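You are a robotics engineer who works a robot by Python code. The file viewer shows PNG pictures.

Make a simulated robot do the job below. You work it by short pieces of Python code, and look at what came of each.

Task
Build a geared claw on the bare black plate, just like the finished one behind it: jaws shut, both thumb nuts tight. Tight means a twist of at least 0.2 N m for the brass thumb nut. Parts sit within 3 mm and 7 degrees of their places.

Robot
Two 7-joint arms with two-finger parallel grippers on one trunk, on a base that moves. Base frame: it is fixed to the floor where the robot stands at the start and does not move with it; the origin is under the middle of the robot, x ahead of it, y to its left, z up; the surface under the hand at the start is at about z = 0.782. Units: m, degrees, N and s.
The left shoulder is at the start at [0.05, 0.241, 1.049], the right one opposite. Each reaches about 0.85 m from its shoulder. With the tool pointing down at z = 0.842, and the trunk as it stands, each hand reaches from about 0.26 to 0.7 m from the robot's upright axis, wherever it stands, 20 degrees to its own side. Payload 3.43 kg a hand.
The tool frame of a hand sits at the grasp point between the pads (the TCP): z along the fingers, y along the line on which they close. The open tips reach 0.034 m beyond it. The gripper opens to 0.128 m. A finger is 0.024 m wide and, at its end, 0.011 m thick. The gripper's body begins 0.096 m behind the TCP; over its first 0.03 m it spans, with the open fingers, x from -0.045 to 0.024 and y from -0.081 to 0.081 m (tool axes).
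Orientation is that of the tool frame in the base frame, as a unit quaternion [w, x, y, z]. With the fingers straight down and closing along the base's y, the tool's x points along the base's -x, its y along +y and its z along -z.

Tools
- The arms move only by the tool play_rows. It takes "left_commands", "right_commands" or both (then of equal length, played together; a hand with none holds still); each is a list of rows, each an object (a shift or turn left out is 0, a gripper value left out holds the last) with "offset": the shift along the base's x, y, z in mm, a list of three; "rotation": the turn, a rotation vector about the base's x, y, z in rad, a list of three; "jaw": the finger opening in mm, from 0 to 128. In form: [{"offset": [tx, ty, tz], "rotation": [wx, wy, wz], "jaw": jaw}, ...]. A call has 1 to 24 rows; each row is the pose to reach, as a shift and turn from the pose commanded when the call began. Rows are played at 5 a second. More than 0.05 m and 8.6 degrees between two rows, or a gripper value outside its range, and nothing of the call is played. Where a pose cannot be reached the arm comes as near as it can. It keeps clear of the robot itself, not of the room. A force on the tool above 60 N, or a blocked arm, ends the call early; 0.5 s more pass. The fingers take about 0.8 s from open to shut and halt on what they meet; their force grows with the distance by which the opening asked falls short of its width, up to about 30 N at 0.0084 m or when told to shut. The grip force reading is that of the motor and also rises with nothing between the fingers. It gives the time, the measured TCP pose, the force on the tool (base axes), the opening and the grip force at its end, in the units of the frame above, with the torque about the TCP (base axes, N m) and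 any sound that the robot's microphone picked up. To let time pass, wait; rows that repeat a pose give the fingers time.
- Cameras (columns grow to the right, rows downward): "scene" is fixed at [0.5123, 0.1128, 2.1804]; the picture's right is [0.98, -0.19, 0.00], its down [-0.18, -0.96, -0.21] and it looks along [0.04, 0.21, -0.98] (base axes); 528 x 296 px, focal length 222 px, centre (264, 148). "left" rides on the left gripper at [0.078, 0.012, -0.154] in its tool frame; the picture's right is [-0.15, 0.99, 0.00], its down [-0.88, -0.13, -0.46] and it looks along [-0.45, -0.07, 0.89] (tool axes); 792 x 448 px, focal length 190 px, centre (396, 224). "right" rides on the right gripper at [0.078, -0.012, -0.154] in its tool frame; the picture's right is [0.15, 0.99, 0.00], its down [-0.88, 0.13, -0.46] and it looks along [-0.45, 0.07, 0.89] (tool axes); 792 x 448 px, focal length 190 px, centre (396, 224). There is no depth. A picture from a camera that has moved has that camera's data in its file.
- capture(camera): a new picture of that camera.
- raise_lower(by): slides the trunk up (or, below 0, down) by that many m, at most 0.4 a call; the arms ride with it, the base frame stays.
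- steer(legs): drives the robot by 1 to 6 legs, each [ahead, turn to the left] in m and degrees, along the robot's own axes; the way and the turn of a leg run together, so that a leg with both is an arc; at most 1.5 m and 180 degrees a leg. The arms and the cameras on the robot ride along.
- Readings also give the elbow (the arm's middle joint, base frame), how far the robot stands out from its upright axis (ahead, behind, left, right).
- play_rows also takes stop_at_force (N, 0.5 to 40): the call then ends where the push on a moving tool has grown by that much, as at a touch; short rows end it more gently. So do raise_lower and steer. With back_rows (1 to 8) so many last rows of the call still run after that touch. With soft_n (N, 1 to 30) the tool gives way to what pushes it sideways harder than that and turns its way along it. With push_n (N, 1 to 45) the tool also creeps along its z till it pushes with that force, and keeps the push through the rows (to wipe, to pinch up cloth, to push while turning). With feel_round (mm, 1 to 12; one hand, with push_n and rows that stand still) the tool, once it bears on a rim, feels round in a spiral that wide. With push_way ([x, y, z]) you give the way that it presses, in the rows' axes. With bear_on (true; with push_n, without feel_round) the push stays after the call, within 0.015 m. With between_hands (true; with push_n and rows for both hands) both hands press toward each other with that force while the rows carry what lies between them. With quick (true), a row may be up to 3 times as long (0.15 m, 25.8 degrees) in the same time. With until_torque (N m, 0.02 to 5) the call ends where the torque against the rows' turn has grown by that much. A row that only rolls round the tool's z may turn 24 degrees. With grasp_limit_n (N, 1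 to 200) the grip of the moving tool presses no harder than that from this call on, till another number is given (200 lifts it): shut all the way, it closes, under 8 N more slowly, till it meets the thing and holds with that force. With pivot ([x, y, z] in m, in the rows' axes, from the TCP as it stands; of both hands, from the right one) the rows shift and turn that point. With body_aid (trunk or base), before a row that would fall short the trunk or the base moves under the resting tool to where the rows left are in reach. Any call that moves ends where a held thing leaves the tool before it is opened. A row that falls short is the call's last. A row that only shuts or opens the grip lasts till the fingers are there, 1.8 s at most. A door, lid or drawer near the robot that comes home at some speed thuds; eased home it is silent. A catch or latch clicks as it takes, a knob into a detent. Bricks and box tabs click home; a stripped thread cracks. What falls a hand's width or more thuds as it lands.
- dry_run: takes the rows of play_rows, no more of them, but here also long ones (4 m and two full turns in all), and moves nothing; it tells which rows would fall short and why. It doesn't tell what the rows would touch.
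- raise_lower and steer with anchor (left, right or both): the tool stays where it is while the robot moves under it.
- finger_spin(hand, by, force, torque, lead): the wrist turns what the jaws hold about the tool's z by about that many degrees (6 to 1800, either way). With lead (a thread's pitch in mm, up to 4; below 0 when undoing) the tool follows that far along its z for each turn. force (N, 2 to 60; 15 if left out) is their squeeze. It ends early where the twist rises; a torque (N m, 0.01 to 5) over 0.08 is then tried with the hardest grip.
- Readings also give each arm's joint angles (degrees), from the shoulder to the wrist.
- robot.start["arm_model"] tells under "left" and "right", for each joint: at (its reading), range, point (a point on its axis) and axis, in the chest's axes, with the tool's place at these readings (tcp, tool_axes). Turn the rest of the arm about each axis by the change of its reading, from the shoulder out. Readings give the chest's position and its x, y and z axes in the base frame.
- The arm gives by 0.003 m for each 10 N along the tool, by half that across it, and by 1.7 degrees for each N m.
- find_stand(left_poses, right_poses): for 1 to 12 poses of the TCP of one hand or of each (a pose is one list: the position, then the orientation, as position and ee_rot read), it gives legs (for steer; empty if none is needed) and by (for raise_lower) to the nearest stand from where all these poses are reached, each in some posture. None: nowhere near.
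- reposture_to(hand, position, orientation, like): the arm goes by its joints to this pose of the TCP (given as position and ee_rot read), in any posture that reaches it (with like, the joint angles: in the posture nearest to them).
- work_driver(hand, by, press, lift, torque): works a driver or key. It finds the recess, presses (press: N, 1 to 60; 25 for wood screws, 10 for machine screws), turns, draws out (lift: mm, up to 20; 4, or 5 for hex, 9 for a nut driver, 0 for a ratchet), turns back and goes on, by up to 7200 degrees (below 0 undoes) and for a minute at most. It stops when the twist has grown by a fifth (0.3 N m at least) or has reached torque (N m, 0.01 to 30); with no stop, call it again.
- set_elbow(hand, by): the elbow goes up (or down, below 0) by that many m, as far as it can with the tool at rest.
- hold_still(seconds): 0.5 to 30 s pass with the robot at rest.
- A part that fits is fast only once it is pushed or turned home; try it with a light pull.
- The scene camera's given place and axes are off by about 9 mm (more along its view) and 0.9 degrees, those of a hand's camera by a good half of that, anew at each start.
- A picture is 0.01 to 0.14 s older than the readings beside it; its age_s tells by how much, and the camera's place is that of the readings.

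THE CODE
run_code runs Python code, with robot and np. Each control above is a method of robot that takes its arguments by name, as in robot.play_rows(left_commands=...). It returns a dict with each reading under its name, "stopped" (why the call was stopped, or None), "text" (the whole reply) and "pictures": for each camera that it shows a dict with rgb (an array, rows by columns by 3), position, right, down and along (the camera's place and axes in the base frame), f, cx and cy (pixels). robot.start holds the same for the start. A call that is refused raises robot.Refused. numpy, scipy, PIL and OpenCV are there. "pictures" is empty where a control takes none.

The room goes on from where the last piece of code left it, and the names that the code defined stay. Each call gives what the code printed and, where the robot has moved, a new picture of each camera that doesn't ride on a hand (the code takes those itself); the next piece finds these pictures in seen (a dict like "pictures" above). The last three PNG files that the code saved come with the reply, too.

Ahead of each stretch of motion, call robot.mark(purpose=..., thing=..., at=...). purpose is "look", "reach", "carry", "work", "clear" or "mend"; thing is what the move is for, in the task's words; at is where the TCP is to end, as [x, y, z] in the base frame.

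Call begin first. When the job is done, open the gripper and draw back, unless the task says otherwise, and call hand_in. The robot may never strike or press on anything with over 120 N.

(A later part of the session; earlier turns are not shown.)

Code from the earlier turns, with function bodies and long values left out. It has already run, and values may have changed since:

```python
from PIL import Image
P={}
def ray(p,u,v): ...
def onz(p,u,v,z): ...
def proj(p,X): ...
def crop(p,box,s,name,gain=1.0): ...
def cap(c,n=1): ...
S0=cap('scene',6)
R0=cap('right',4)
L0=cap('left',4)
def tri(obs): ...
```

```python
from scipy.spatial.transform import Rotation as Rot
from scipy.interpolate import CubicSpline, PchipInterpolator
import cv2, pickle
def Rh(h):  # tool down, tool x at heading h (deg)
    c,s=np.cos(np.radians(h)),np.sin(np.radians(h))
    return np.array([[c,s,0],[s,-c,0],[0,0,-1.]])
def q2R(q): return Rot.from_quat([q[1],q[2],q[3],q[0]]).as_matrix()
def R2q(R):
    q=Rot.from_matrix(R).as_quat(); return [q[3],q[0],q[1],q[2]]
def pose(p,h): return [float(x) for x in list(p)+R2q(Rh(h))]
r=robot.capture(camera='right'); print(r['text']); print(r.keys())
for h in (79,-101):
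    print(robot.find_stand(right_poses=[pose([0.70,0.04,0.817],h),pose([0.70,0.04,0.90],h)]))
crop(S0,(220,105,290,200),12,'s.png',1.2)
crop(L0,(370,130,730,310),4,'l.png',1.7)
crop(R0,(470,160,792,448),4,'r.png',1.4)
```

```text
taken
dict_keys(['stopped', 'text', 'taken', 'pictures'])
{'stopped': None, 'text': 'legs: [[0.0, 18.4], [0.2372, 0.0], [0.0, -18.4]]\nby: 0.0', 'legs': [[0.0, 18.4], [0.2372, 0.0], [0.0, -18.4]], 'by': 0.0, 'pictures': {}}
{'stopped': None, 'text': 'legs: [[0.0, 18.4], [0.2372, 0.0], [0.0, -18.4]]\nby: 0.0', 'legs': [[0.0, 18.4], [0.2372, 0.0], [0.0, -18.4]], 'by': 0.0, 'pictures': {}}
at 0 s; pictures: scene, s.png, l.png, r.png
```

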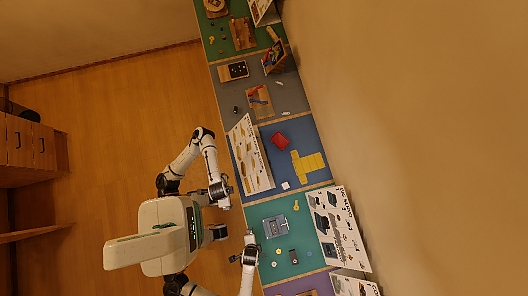

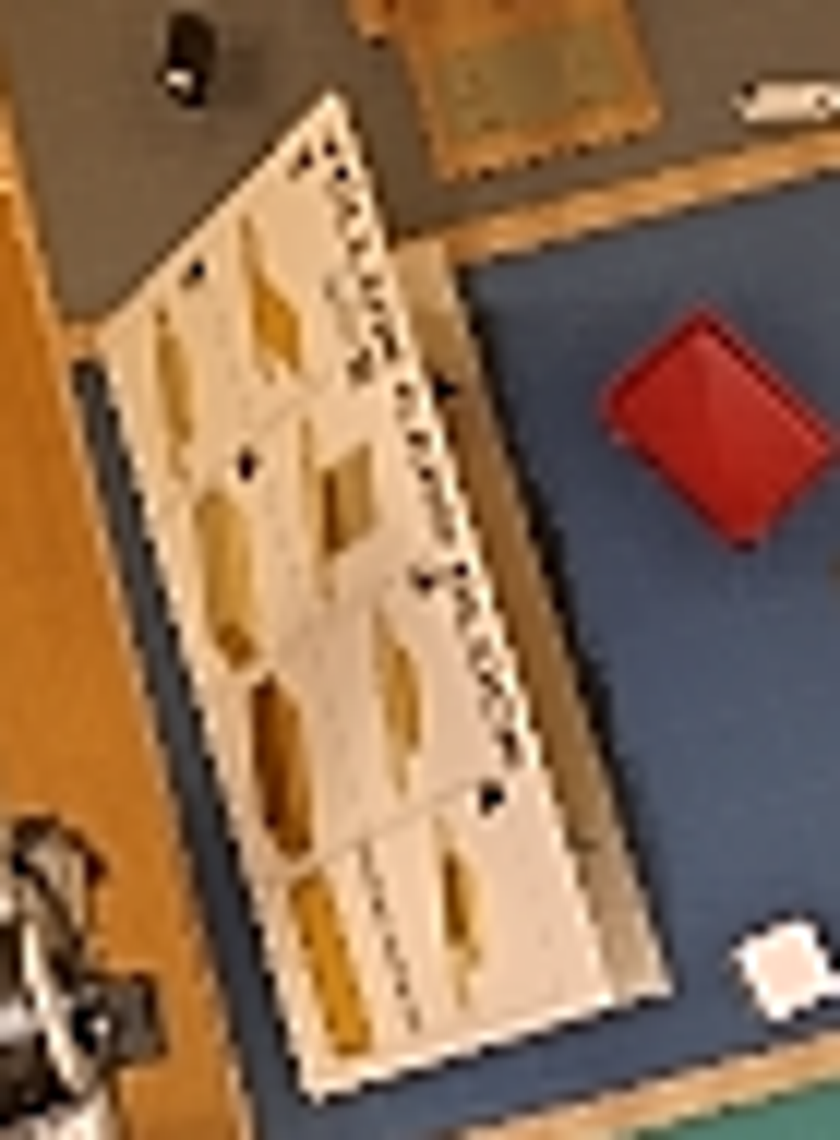

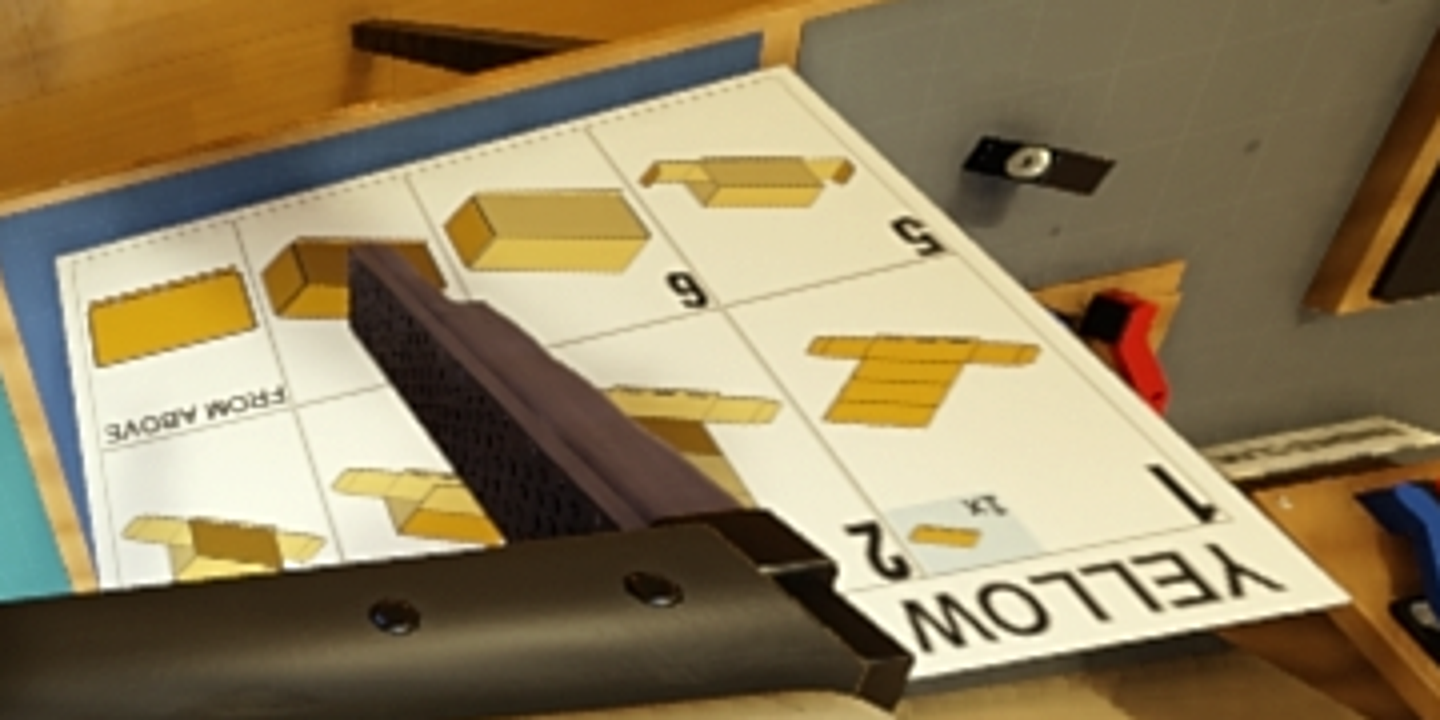

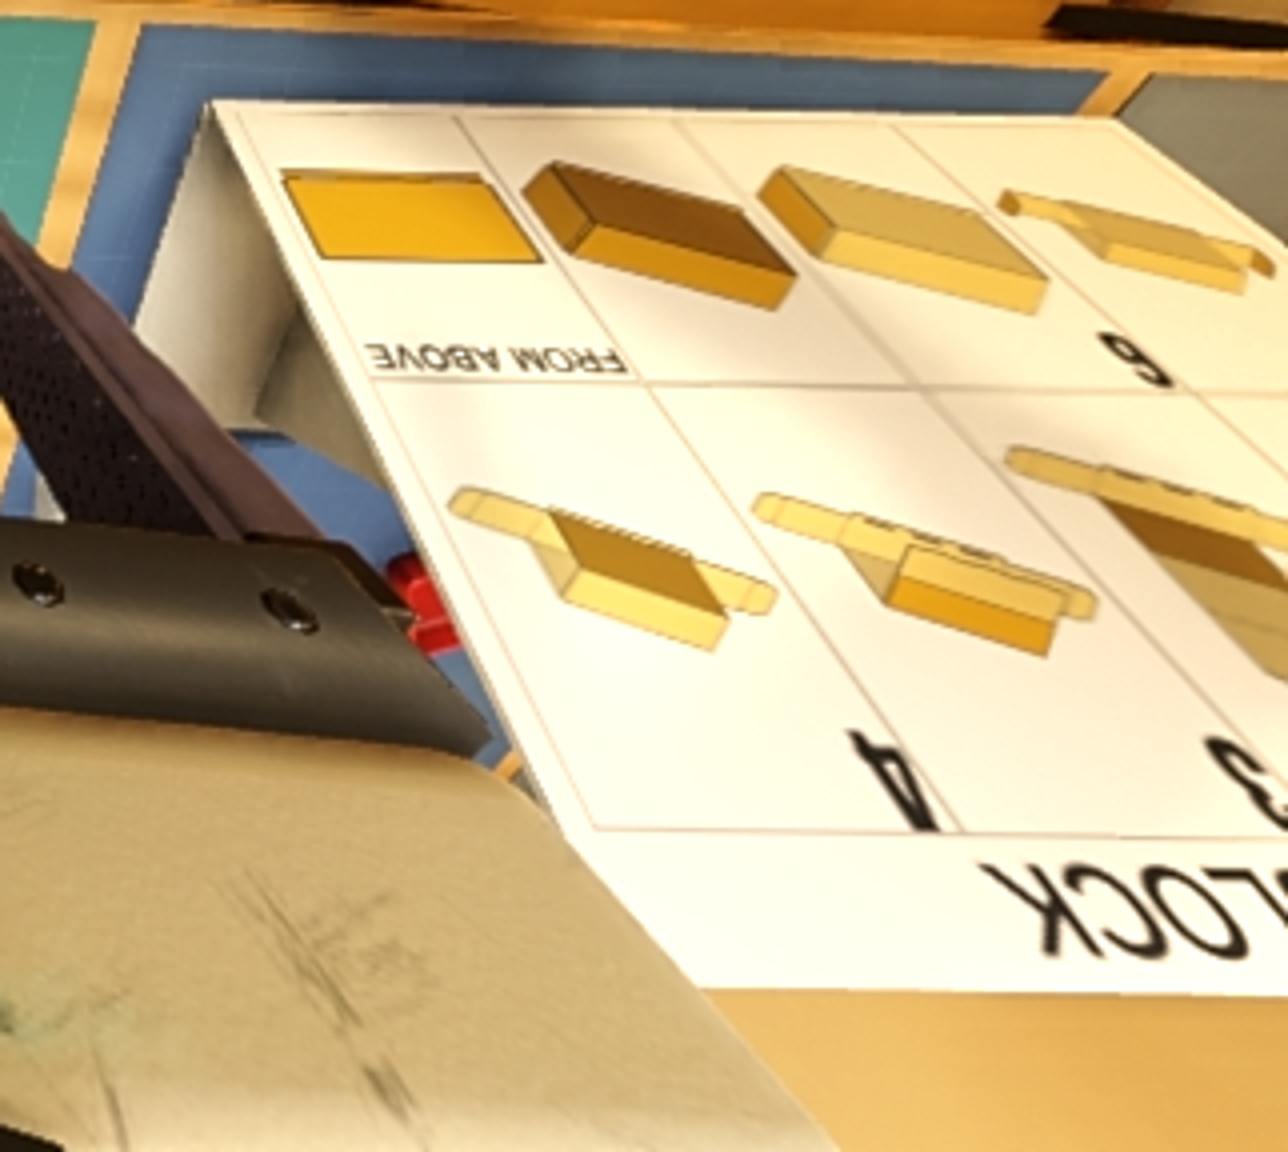

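```python
f=lambda box,s,x,y:(box[0]+x/s,box[1]+y/s)
bs,bl,br=(220,105),(370,130),(470,160)
print('bot near',tri([(S0,*f(bs,12,312,1102)),(L0,*f(bl,4,56,257)),(R0,*f(br,4,210,101))]))
print('bot far',tri([(S0,*f(bs,12,98,335)),(L0,*f(bl,4,786,65)),(R0,*f(br,4,1116,118))]))
print('top near',tri([(S0,*f(bs,12,612,1005)),(R0,*f(br,4,700,988))]))
print('top far',tri([(S0,*f(bs,12,335,88)),(L0,*f(bl,4,1352,604))]))
print('cross',tri([(L0,*f(bl,4,295,406)),(R0,*f(br,4,642,383))]))
print('cross',tri([(L0,*f(bl,4,722,309)),(R0,*f(br,4,1198,394))]))
# straightness of table edge (mat edge) in right picture
g=R0['rgb'].astype(float); m=g[...,2]-g[...,0]
pts=[]
for u in range(5,790,20):
    v0=int(141+ (178-141)*u/750); col=m[v0-5:v0+6,u-1:u+2].mean(1); d=np.diff(col)
    if d.max()>15:
        k=d.argmax(); w=np.clip(d[max(k-1,0):k+2],0,None); pts.append((u,v0-5+1+ (np.arange(max(k-1,0),max(k-1,0)+len(w))*w).sum()/w.sum()))
pts=np.array(pts); c=np.polyfit(pts[:,0],pts[:,1],1); print(np.c_[pts[:,0],pts[:,1]-np.polyval(c,pts[:,0])].round(2).T)
```

```text
bot near (array([0.4057535 , 0.11558336, 0.78021978]), [array([0.9, 2.4]), array([ 4.5, -1.8]), array([2.6, 0.4])])
bot far (array([0.35658939, 0.54777834, 0.7712682 ]), [array([0.1, 1.4]), array([ 9.4, -3.3]), array([-9.7,  2.3])])
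top near (array([0.55409654, 0.14236807, 1.04969006]), [array([0.1, 0. ]), array([ 0.6, -0.2])])
top far (array([0.51580894, 0.56568459, 1.03191677]), [array([1.2, 0.7]), array([ 7.7, -2.4])])
cross (array([0.45839097, 0.22010032, 0.91053861]), [array([ 0., -0.]), array([ 0., -0.])])
cross (array([0.43072772, 0.40693084, 0.91833919]), [array([-0.1, -0.5]), array([0. , 0.6])])
[[ 5.00e+00  2.50e+01  4.50e+01  6.50e+01  8.50e+01  1.05e+02  1.25e+02
   1.45e+02  1.65e+02  1.85e+02  2.05e+02  2.25e+02  2.45e+02  2.65e+02
   2.85e+02  3.05e+02  3.25e+02  3.45e+02  3.65e+02  3.85e+02  4.05e+02
   4.25e+02  4.45e+02  4.65e+02  4.85e+02  5.05e+02  5.25e+02  5.45e+02
   5.65e+02  5.85e+02  6.05e+02  6.25e+02  6.45e+02  6.65e+02  6.85e+02
   7.05e+02  7.25e+02  7.45e+02  7.65e+02  7.85e+02]
 [ 1.80e-01  1.50e-01  1.60e-01  1.30e-01 -5.00e-01 -5.30e-01  9.00e-02
  -5.70e-01  9.00e-02  8.00e-02 -5.40e-01  8.00e-02  1.40e-01  1.40e-01
   1.40e-01  1.30e-01  1.40e-01  1.30e-01  1.30e-01  1.40e-01  1.10e-01
   1.00e-01  1.10e-01  8.00e-02  7.00e-02  1.80e-01  3.00e-02  1.00e-02
  -1.00e-02 -4.00e-02  0.00e+00 -1.00e-02 -2.00e-02 -1.00e-02 -4.00e-02
  -2.00e-02 -3.00e-02 -3.00e-01 -7.00e-02 -9.00e-02]]
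at 0 s; pictures: none, as the robot has not moved
```

```python
np.set_printoptions(precision=4,suppress=True,linewidth=160)
a=tri([(L0,*f(bl,4,56,257)),(R0,*f(br,4,210,101))]);print(a,onz(S0,*f(bs,12,312,1102),a[0][2]))
a=tri([(L0,*f(bl,4,786,65)),(R0,*f(br,4,1116,118))]);print(a,onz(S0,*f(bs,12,98,335),a[0][2]))
a=tri([(L0,260,230.3),(R0,240+552/6,140+273/6)]);print(a,onz(S0,200+447/7,150+737/7,a[0][2]))
print(onz(R0,240+579/6,140+533/6,.787),onz(S0,200+550/7,150+708/7,.787))
print(onz(R0,240+1525/6,140+153/6,.782),onz(L0,358,188,.782),onz(S0,200+303/7,150+402/7,.782))
print(onz(R0,240+8/6,140+73/6,.782),onz(L0,200.5,227.5,.782),onz(S0,200+437/7,150+952/7,.782))
print(onz(L0,*f(bl,4,803,20),.782),onz(R0,*f(br,4,1150,73),.782))
```

```text
(array([0.4051, 0.1047, 0.7887]), [array([-0.1, -0.4]), array([-0. ,  0.5])]) [0.4037 0.1305 0.7887]
(array([0.3515, 0.5013, 0.8038]), [array([-0.2, -1.2]), array([-0.4,  1.4])]) [0.3609 0.5474 0.8038]
(array([ 0.4605, -0.2492,  0.7781]), [array([-0. , -0.1]), array([0. , 0.1])]) [ 0.4484 -0.2175  0.7781]
[ 0.5491 -0.2377  0.787 ] [ 0.5372 -0.2095  0.787 ]
[0.3786 0.0422 0.782 ] [0.3834 0.0444 0.782 ] [0.3763 0.0717 0.782 ]
[ 0.422  -0.4052  0.782 ] [ 0.4277 -0.3999  0.782 ] [ 0.4104 -0.3735  0.782 ]
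[0.3364 0.5232 0.782 ] [0.3286 0.536  0.782 ]
at 0 s; pictures: none, as the robot has not moved
```

```python
ST=dict(robot.start)
CMD={}
def sync(h):
    CMD[h]=dict(p=np.array(ST[h+'_position'],float),R=q2R(ST[h+'_ee_rot']),jaw=CMD.get(h,{}).get('jaw',128))
for h in ('left','right'): sync(h)
def head(R): return np.degrees(np.arctan2(R[1,0],R[0,0]))
def show(r,hands=('left','right')):
    ST.update({k:v for k,v in r.items() if k!='pictures'})
    print('t',r.get('t'),'stopped:',r['stopped'])
    for h in hands:
        R=q2R(ST[h+'_ee_rot'])
        print(h,'p',ST[h+'_position'],'cmd',CMD[h]['p'],'head %.1f'%head(R),'z',R[:,2].round(4),'F',ST[h+'_ft_force'],'T',ST[h+'_torque'],'w',ST[h+'_gripper_width'],'gf',ST[h+'_gripper_force'],'\n   q',ST[h+'_joint angles'],'elbow',ST[h+'_elbow'])
    known=set(robot.start.keys())
    for k in r:
        if k not in known: print('  ',k,':',r[k])
def mkrows(h,wps,n=None,step=0.035,rstep=7.0):
    """wps: list of (pos, dyaw_deg or rotvec(deg), jaw); smooth path from the commanded pose"""
    c=CMD[h]; K=[np.r_[0,0,0,0,0,0,c['jaw']]]
    for p,a,j in wps:
        rv=np.array([0,0,a]) if np.isscalar(a) else np.array(a)
        K.append(np.r_[np.array(p)-c['p'],rv,K[-1][6] if j is None else j])
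    K=np.array(K,float); d=np.diff(K,axis=0)
    L=np.maximum(np.maximum(np.linalg.norm(d[:,:3],axis=1)/step,np.linalg.norm(d[:,3:6],axis=1)/rstep),1e-3)
    s=np.r_[0,np.cumsum(L)]; I=PchipInterpolator(s,K)
    if n is None: n=int(min(24,max(2,np.ceil(s[-1])+2)))
    w=np.ones(n)
    if n>=4: w[0]=.5;w[-1]=.35;w[-2]=.8
    t=np.cumsum(w)/w.sum()*s[-1]
    rows=[]
    for k in I(t):
        row=dict(offset=[float(x*1000) for x in k[:3]],rotation=[float(x) for x in np.radians(k[3:6])])
        if np.ptp(K[:,6])>0: row['jaw']=float(np.clip(k[6],0,128))
        rows.append(row)
    return rows
def commit(h,rows):
    c=CMD[h]; c['p']=c['p']+np.array(rows[-1].get('offset',[0,0,0]))/1000
    c['R']=Rot.from_rotvec(rows[-1].get('rotation',[0,0,0])).as_matrix()@c['R']
    for r_ in rows:
        if 'jaw' in r_: c['jaw']=r_['jaw']
def play(h,rows,**kw):
    r=robot.play_rows(**{h+'_commands':rows},**kw); commit(h,rows); show(r,(h,))
    if r['stopped']: print(r['text'])
    return r
def dry(h,rows):
    t=robot.dry_run(**{h+'_commands':rows})['text']; print('dry:',t); return t
def go(h,wps,n=None,step=0.035,rstep=7.0,**kw):
    return play(h,mkrows(h,wps,n,step,rstep),**kw)
V={}
def shot(name,h,n=6):
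    acc=0;ps=[]
    for i in range(n):
        p=robot.capture(camera=h)['pictures'][h]; acc=acc+p['rgb'].astype(float); ps.append(p['position'])
    p=dict(p); p['rgbf']=acc/n; p['rgb']=(acc/n).round().astype(np.uint8); p['hand']=h
    p['tp']=np.array(ST[h+'_position']); p['tR']=q2R(ST[h+'_ee_rot']); p['cp']=CMD[h]['p'].copy(); p['cR']=CMD[h]['R'].copy(); p['q']=ST[h+'_joint angles']; p['w']=ST[h+'_gripper_width']; p['st']=dict(ST)
    V[name]=p; print(name,'campos',p['position'],'spread',np.std(ps,0)); return p
shot('R0','right'); shot('L0','left')
rows=mkrows('right',[([0.585,-0.07,0.93],-70,45)])
dry('right',rows)
```

```text
R0 campos [ 0.3431 -0.1424  1.1363] spread [0. 0. 0.]
L0 campos [0.2659 0.1551 1.232 ] spread [0. 0. 0.]
dry: every row is in reach
at 0 s; pictures: scene
```

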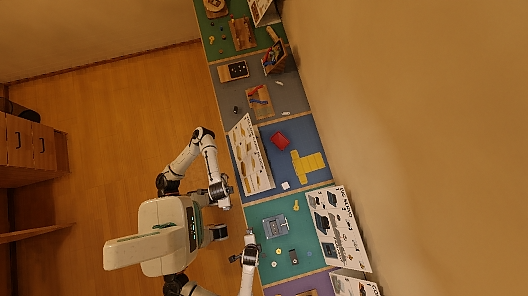

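```python
robot.mark(purpose='reach',thing='yellow gear arm',at=[0.707,0.012,0.817])
play('right',rows)
p=shot('R1','right'); crop(p,(0,0,792,448),2,'r.png',1.2)
u,v=proj(p,[0.701,-0.01,0.786]); crop(p,(int(u)-40,int(v)-40,int(u)+40,int(v)+40),12,'z.png')
```

```text
t 2.9 stopped: None
right p [0.5856, -0.0699, 0.9284] cmd [ 0.585 -0.07   0.93 ] head 109.8 z [-0.0056 -0.001  -1.    ] F [-0.6, -0.3, 0.3] T [-0.02, 0.02, 0.01] w 0.045 gf 0.0 
   q [102.3, 5.9, -89.9, 47.3, -81.7, 99.6, -67.7] elbow [0.3526, -0.2531, 1.1141]
   right joints allow a turn about the tool's z of : [240.0, -100.0]
R1 campos [ 0.5484 -0.002   1.0838] spread [0. 0. 0.]
at 3 s; pictures: scene, r.png, z.png
```

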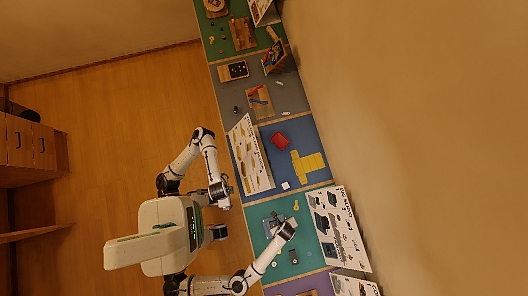

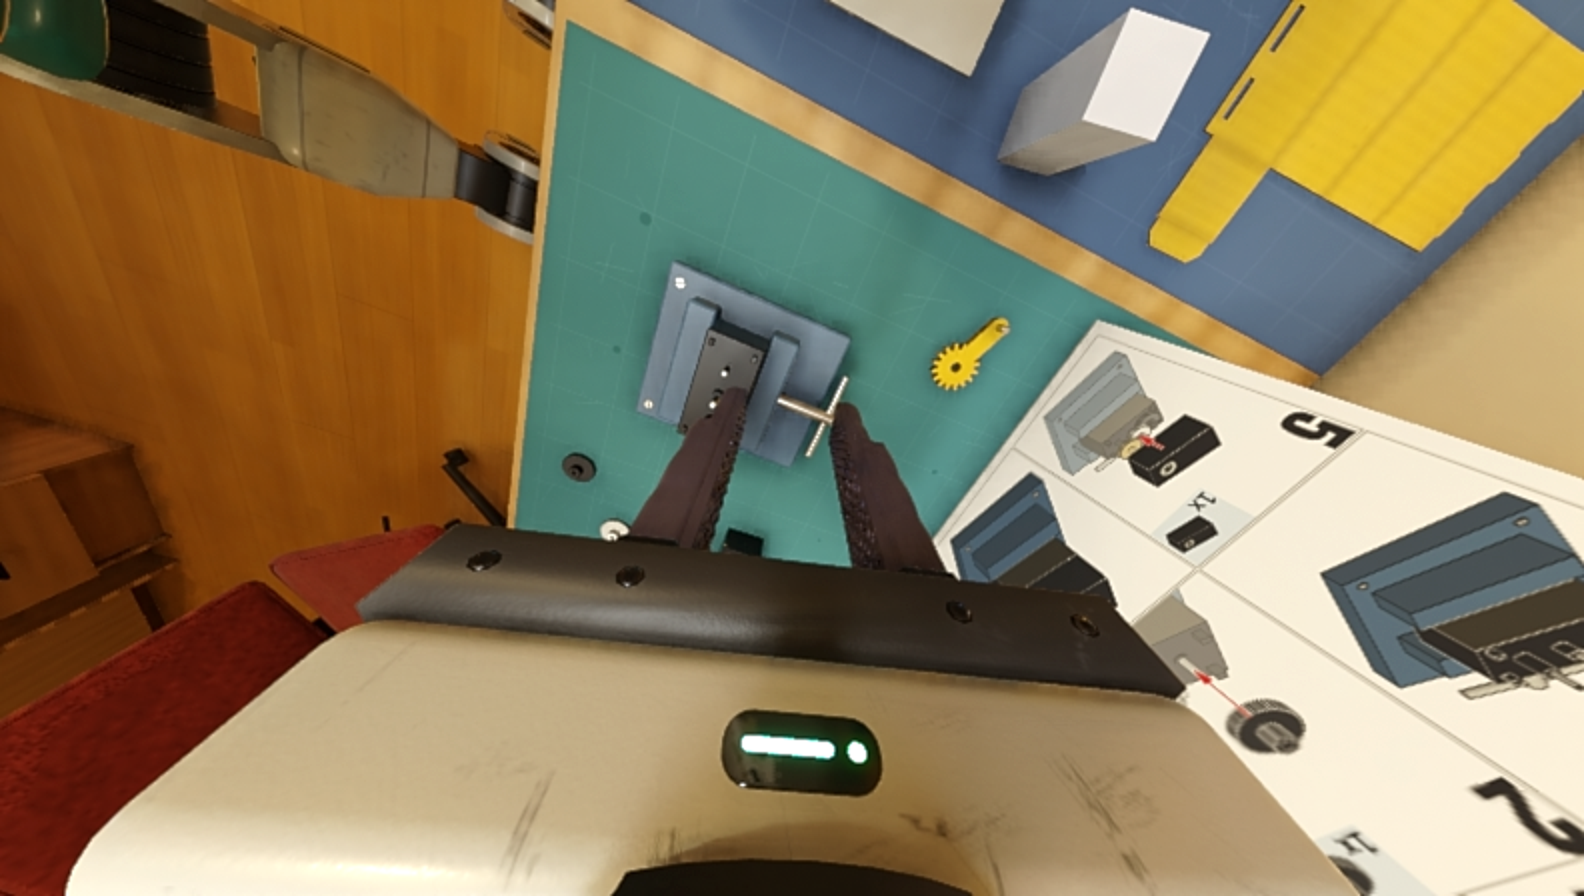

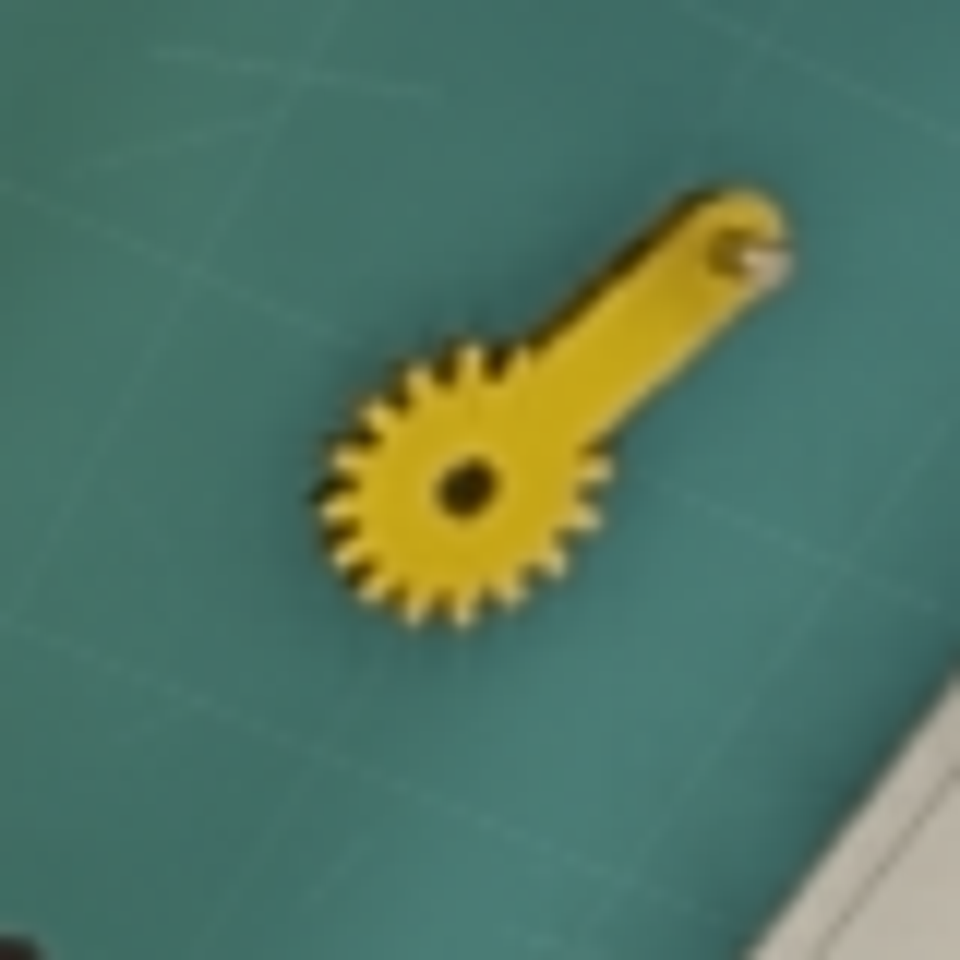

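```python
p=V['R1']; b=(int(u)-40,int(v)-40)
c=onz(p,*f(b,12,467,488),.788); e=onz(p,*f(b,12,728,248),.788); print(c,e,np.linalg.norm(e-c),np.degrees(np.arctan2(*(e-c)[[1,0]])))
print('tip',np.linalg.norm(onz(p,*f(b,12,462,628),.788)-c))
print('white box',onz(p,500,80,.782),onz(p,524,88,.782)); 
for z in (.86,.88,.9,.92): print(z,onz(p,543,60,z))
print('sign',onz(p,549,160,.785),onz(p,466,270,.785))
print('mat corner',onz(p,284,10,.782))
def ortho(p,c,half,z,name=None,res=0.0001,gain=1.0,grid=0.01,hx=None):
    # top view: picture up = +x, picture left = +y
    hx=hx or half
    xs=c[0]+hx-(np.arange(int(2*hx/res))+.5)*res; ys=c[1]+half-(np.arange(int(2*half/res))+.5)*res
    X,Y=np.meshgrid(xs,ys,indexing='ij'); uv=proj(p,np.stack([X,Y,np.full_like(X,z)],-1))-0.5
    im=cv2.remap(p.get('rgbf',p['rgb']).astype(np.float32),uv[...,0].astype(np.float32),uv[...,1].astype(np.float32),cv2.INTER_CUBIC)
    o=np.clip(im*gain,0,255).astype(np.uint8).copy()
    if grid:
        for gx in np.arange(np.ceil((c[0]-hx)/grid),(c[0]+hx)/grid)*grid:
            r_=int((c[0]+hx-gx)/res); cv2.putText(o,'%.3f'%gx,(2,r_+4),0,0.45,(255,255,255),1)
            for gy in np.arange(np.ceil((c[1]-half)/grid),(c[1]+half)/grid)*grid:
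                c_=int((c[1]+half-gy)/res); cv2.drawMarker(o,(c_,r_),(0,255,255),cv2.MARKER_CROSS,7,1)
                cv2.putText(o,'%.3f'%gy,(c_-22,14),0,0.45,(255,255,255),1)
    if name: Image.fromarray(o).save(name)
    return o
ortho(p,(c+e)/2,0.05,.788,'o.png');
```

```text
[ 0.6975 -0.0116  0.788 ] [0.7066 0.0277 0.788 ] 0.04037459209970524 77.04877511099228
tip 0.0193424807636771
white box [0.6387 0.1077 0.782 ] [0.6719 0.116  0.782 ]
0.86 [0.6397 0.1092 0.86  ]
0.88 [0.6315 0.0992 0.88  ]
0.9 [0.6234 0.0893 0.9   ]
0.92 [0.6152 0.0794 0.92  ]
sign [0.7694 0.067  0.785 ] [ 0.7911 -0.1613  0.785 ]
mat corner [0.3785 0.0415 0.782 ]
at 3 s; pictures: o.png
```

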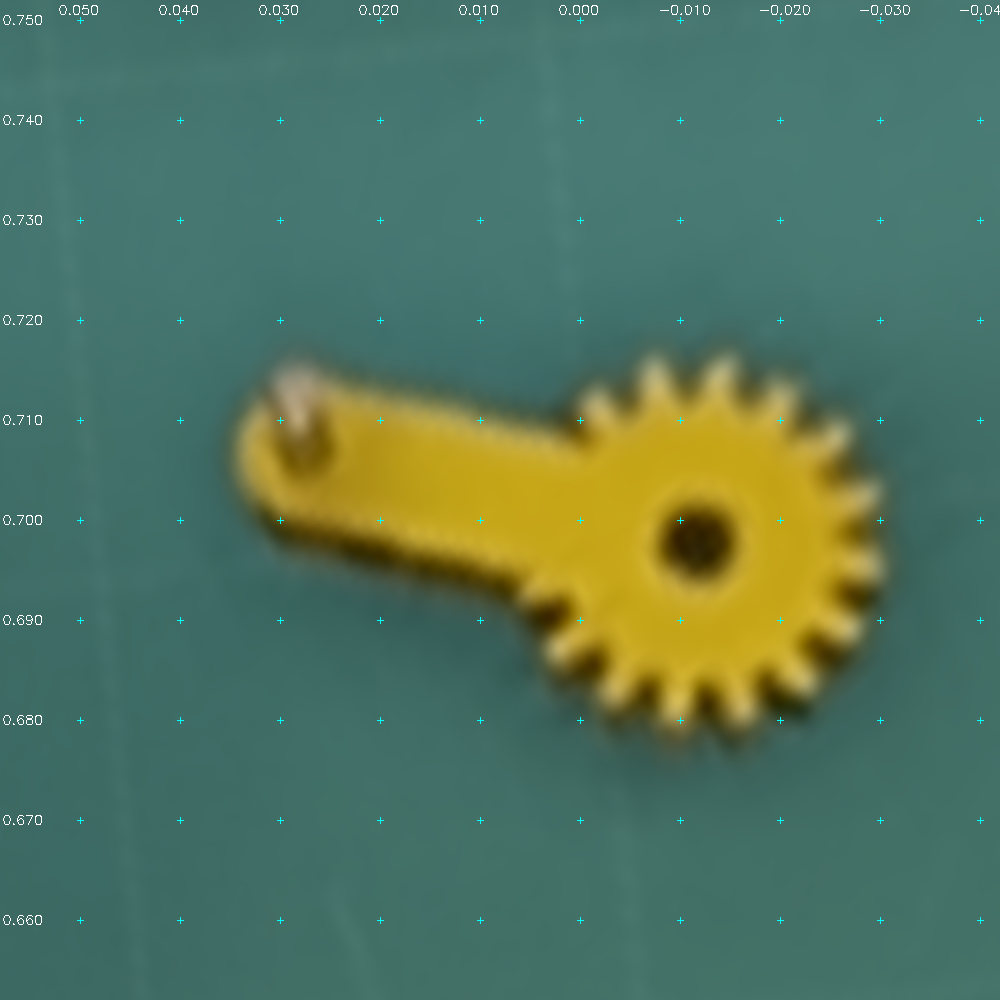

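```python
r=robot.steer(legs=[[0,35]],anchor='right'); show(r); print(r['robot x, y, heading'],r['chest position'],r['stands out']); sync('left'); sync('right')
def toR(h,R,yaw=None):
    # rotation vector (deg) from commanded orientation to R
    return np.degrees(Rot.from_matrix(R@CMD[h]['R'].T).as_rotvec())
rows=mkrows('right',[([0.66,-0.02,0.91],toR('right',Rh(5)),None)])
dry('right',rows)
```

```text
t 8.8 stopped: None
left p [0.1952, 0.3178, 1.0781] cmd [0.3446 0.1447 1.0779] head -144.3 z [ 0.  0. -1.] F [0.2, -0.7, 0.1] T [0.03, 0.01, 0.0] w 0.1278 gf 0.0 
   q [117.3, 35.1, -71.4, 103.9, 123.1, -115.2, 80.2] elbow [-0.0065, 0.4917, 1.1756]
right p [0.5843, -0.0638, 0.9292] cmd [ 0.585 -0.07   0.93 ] head 110.9 z [ 0.  0. -1.] F [-0.2, 0.2, 0.6] T [0.0, -0.02, 0.01] w 0.045 gf 0.0 
   q [106.0, 68.1, -89.0, 97.3, -81.9, 104.9, -44.9] elbow [0.4501, -0.3188, 1.0854]
[0.0029, -0.004, 35.6] [-0.0003, 0.0006, 1.0497] [0.508, 0.28, 0.471, 0.582]
dry: every row is in reach
at 9 s; pictures: scene
```

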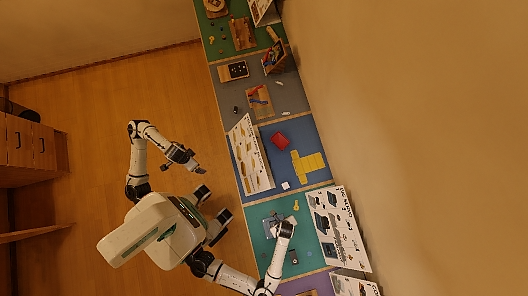

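```python
print(ST['right_ee_rot'],ST['left_ee_rot'])
shot('R2','right'); p=shot('L1','left'); crop(p,(0,0,792,448),2,'l.png',1.6)
play('right',rows); print(ST['right_ee_rot'])
p=shot('R3','right'); crop(p,(0,0,792,448),2,'r.png',1.2)
rows=mkrows('right',[([0.7045,0.0186,0.86],toR('right',Rh(-103)),32)])
dry('right',rows)
ortho(p,(c+e)/2,0.05,.788,'o.png');
```

```text
[0.0, 0.567, 0.824, 0.0] [0.0, -0.307, 0.952, 0.0]
R2 campos [0.5462 0.0053 1.0845] spread [0. 0. 0.]
L1 campos [0.1262 0.2825 1.2333] spread [0. 0. 0.]
t 12.9 stopped: None
right p [0.66, -0.0187, 0.9111] cmd [ 0.66 -0.02  0.91] head 4.8 z [-0.0019 -0.0021 -1.    ] F [-1.0, 1.2, 1.1] T [-0.01, 0.0, -0.01] w 0.045 gf 0.0 
   q [102.6, 54.5, -91.7, 74.0, -85.2, 100.3, 50.7] elbow [0.4773, -0.2485, 1.0925]
   right joints allow a turn about the tool's z of : [120.0, -220.0]
[0.001, 0.999, 0.042, -0.001]
R3 campos [ 0.7365 -0.0021  1.065 ] spread [0. 0. 0.]
dry: every row is in reach
at 13 s; pictures: scene, l.png, r.png, o.png
```

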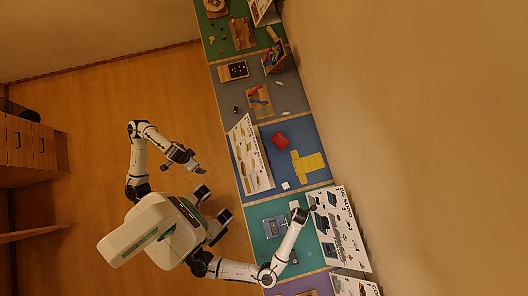

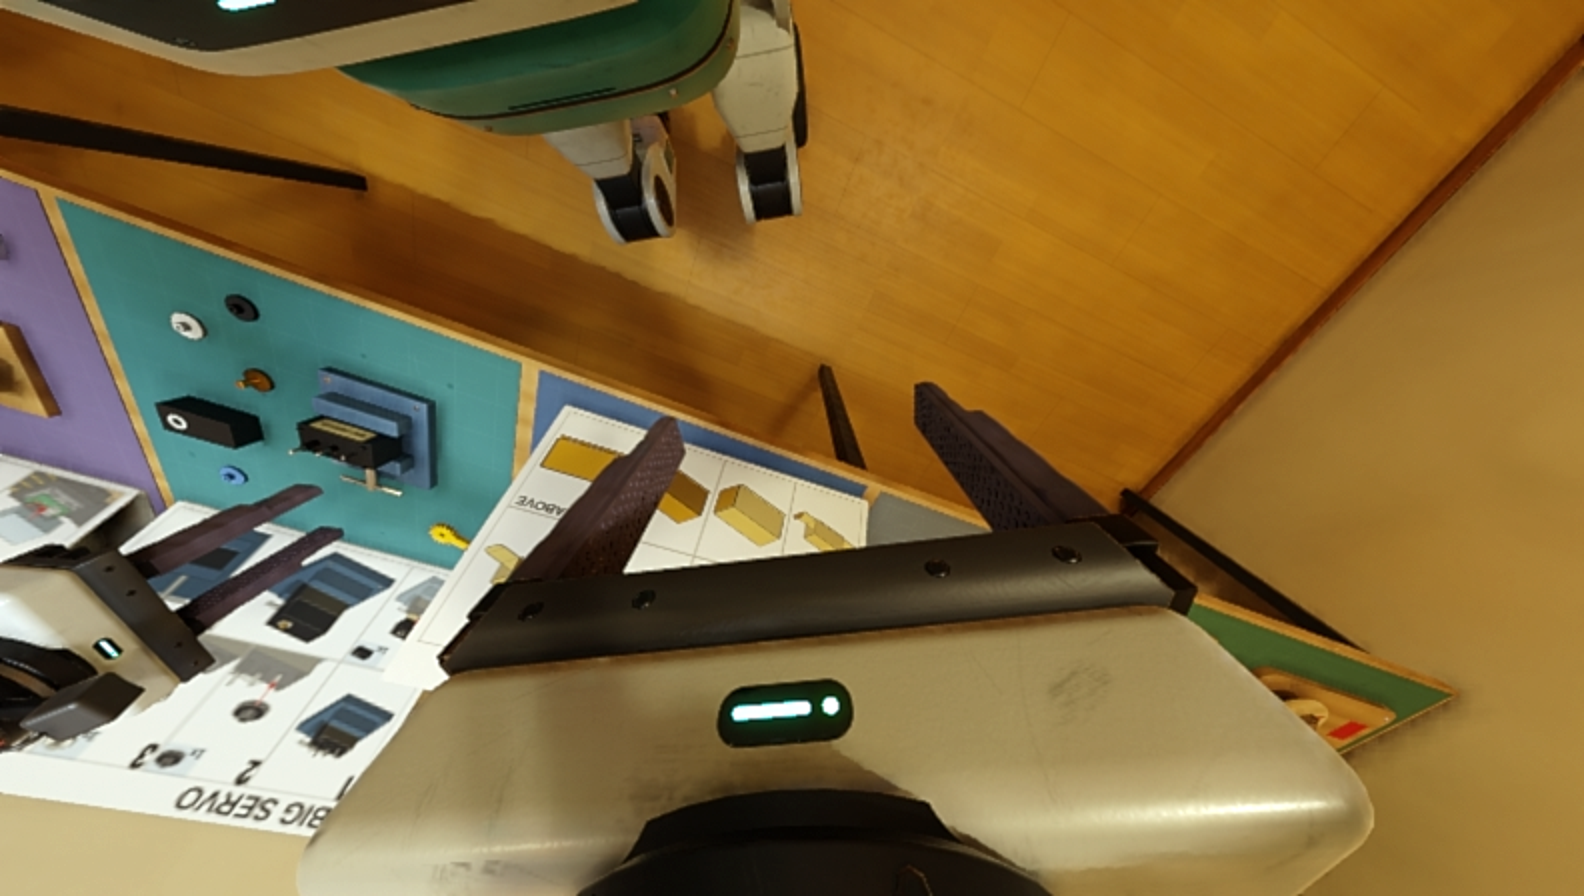

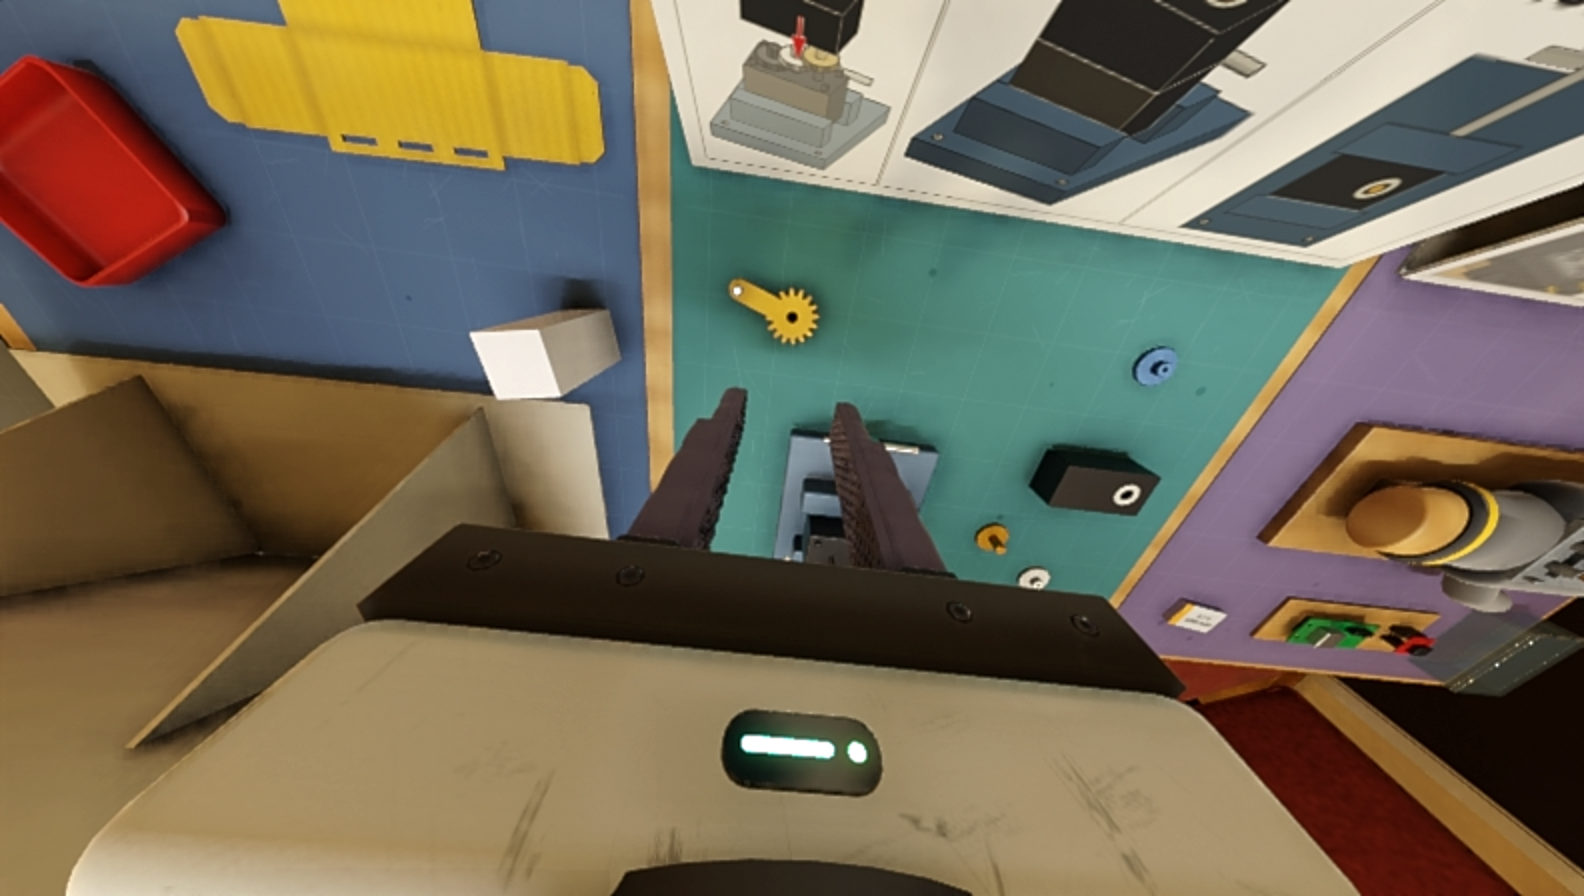

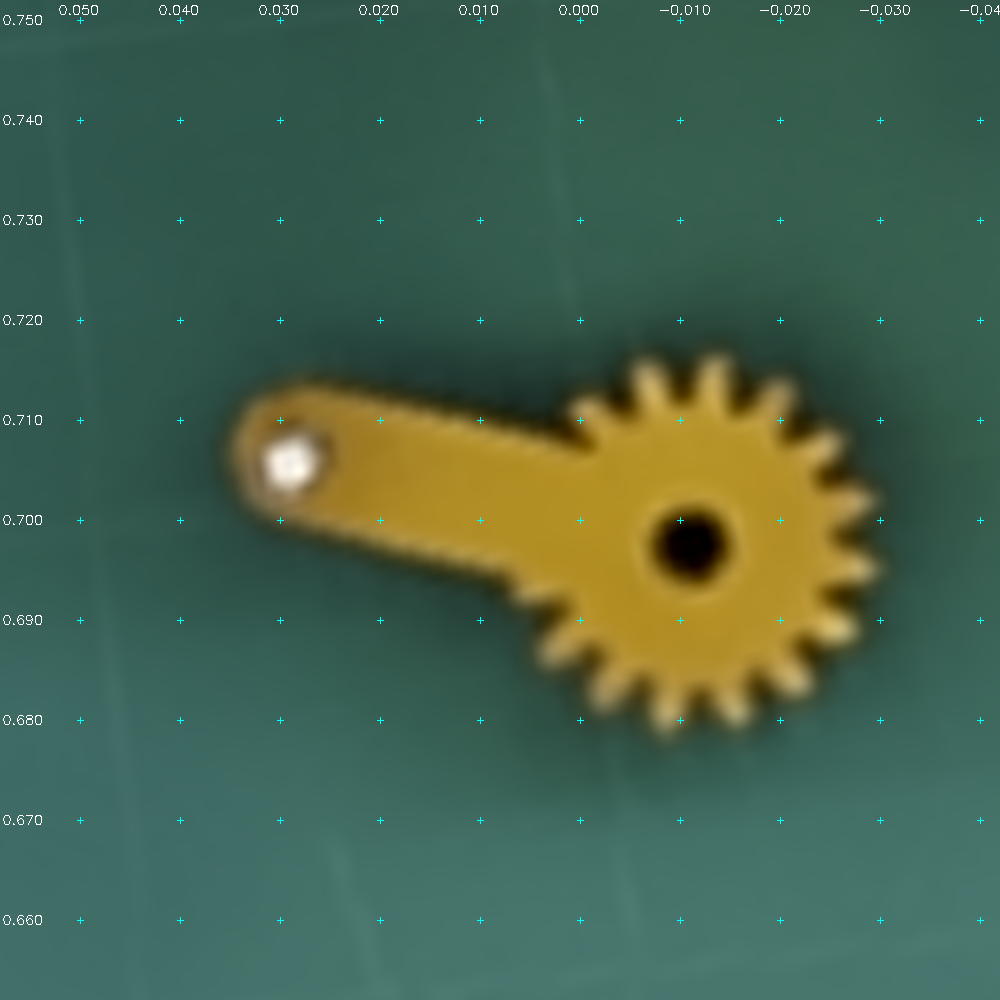

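```python
rows=mkrows('right',[([0.7045,0.0190,0.85],toR('right',Rh(-103)),32)])
play('right',rows)
p=shot('R4','right'); crop(p,(0,0,792,448),2,'r.png',1.2)
ortho(p,(c+e)/2,0.05,.788,'o.png'); crop(p,(340,130,450,230),10,'z.png',1.3)
```

```text
t 16.8 stopped: None
right p [0.7058, 0.0195, 0.8506] cmd [0.7045 0.019  0.85  ] head -103.1 z [ 0.0009 -0.0044 -1.    ] F [-0.5, -0.1, -0.6] T [0.01, -0.01, 0.03] w 0.032 gf 0.1 
   q [96.5, 43.3, -95.1, 56.1, -86.0, 92.3, 151.5] elbow [0.4888, -0.1886, 1.0719]
   right joints allow a turn about the tool's z of : [20.0, -320.0]
R4 campos [ 0.6974 -0.0558  1.0061] spread [0. 0. 0.]
at 17 s; pictures: scene, r.png, o.png, z.png
```

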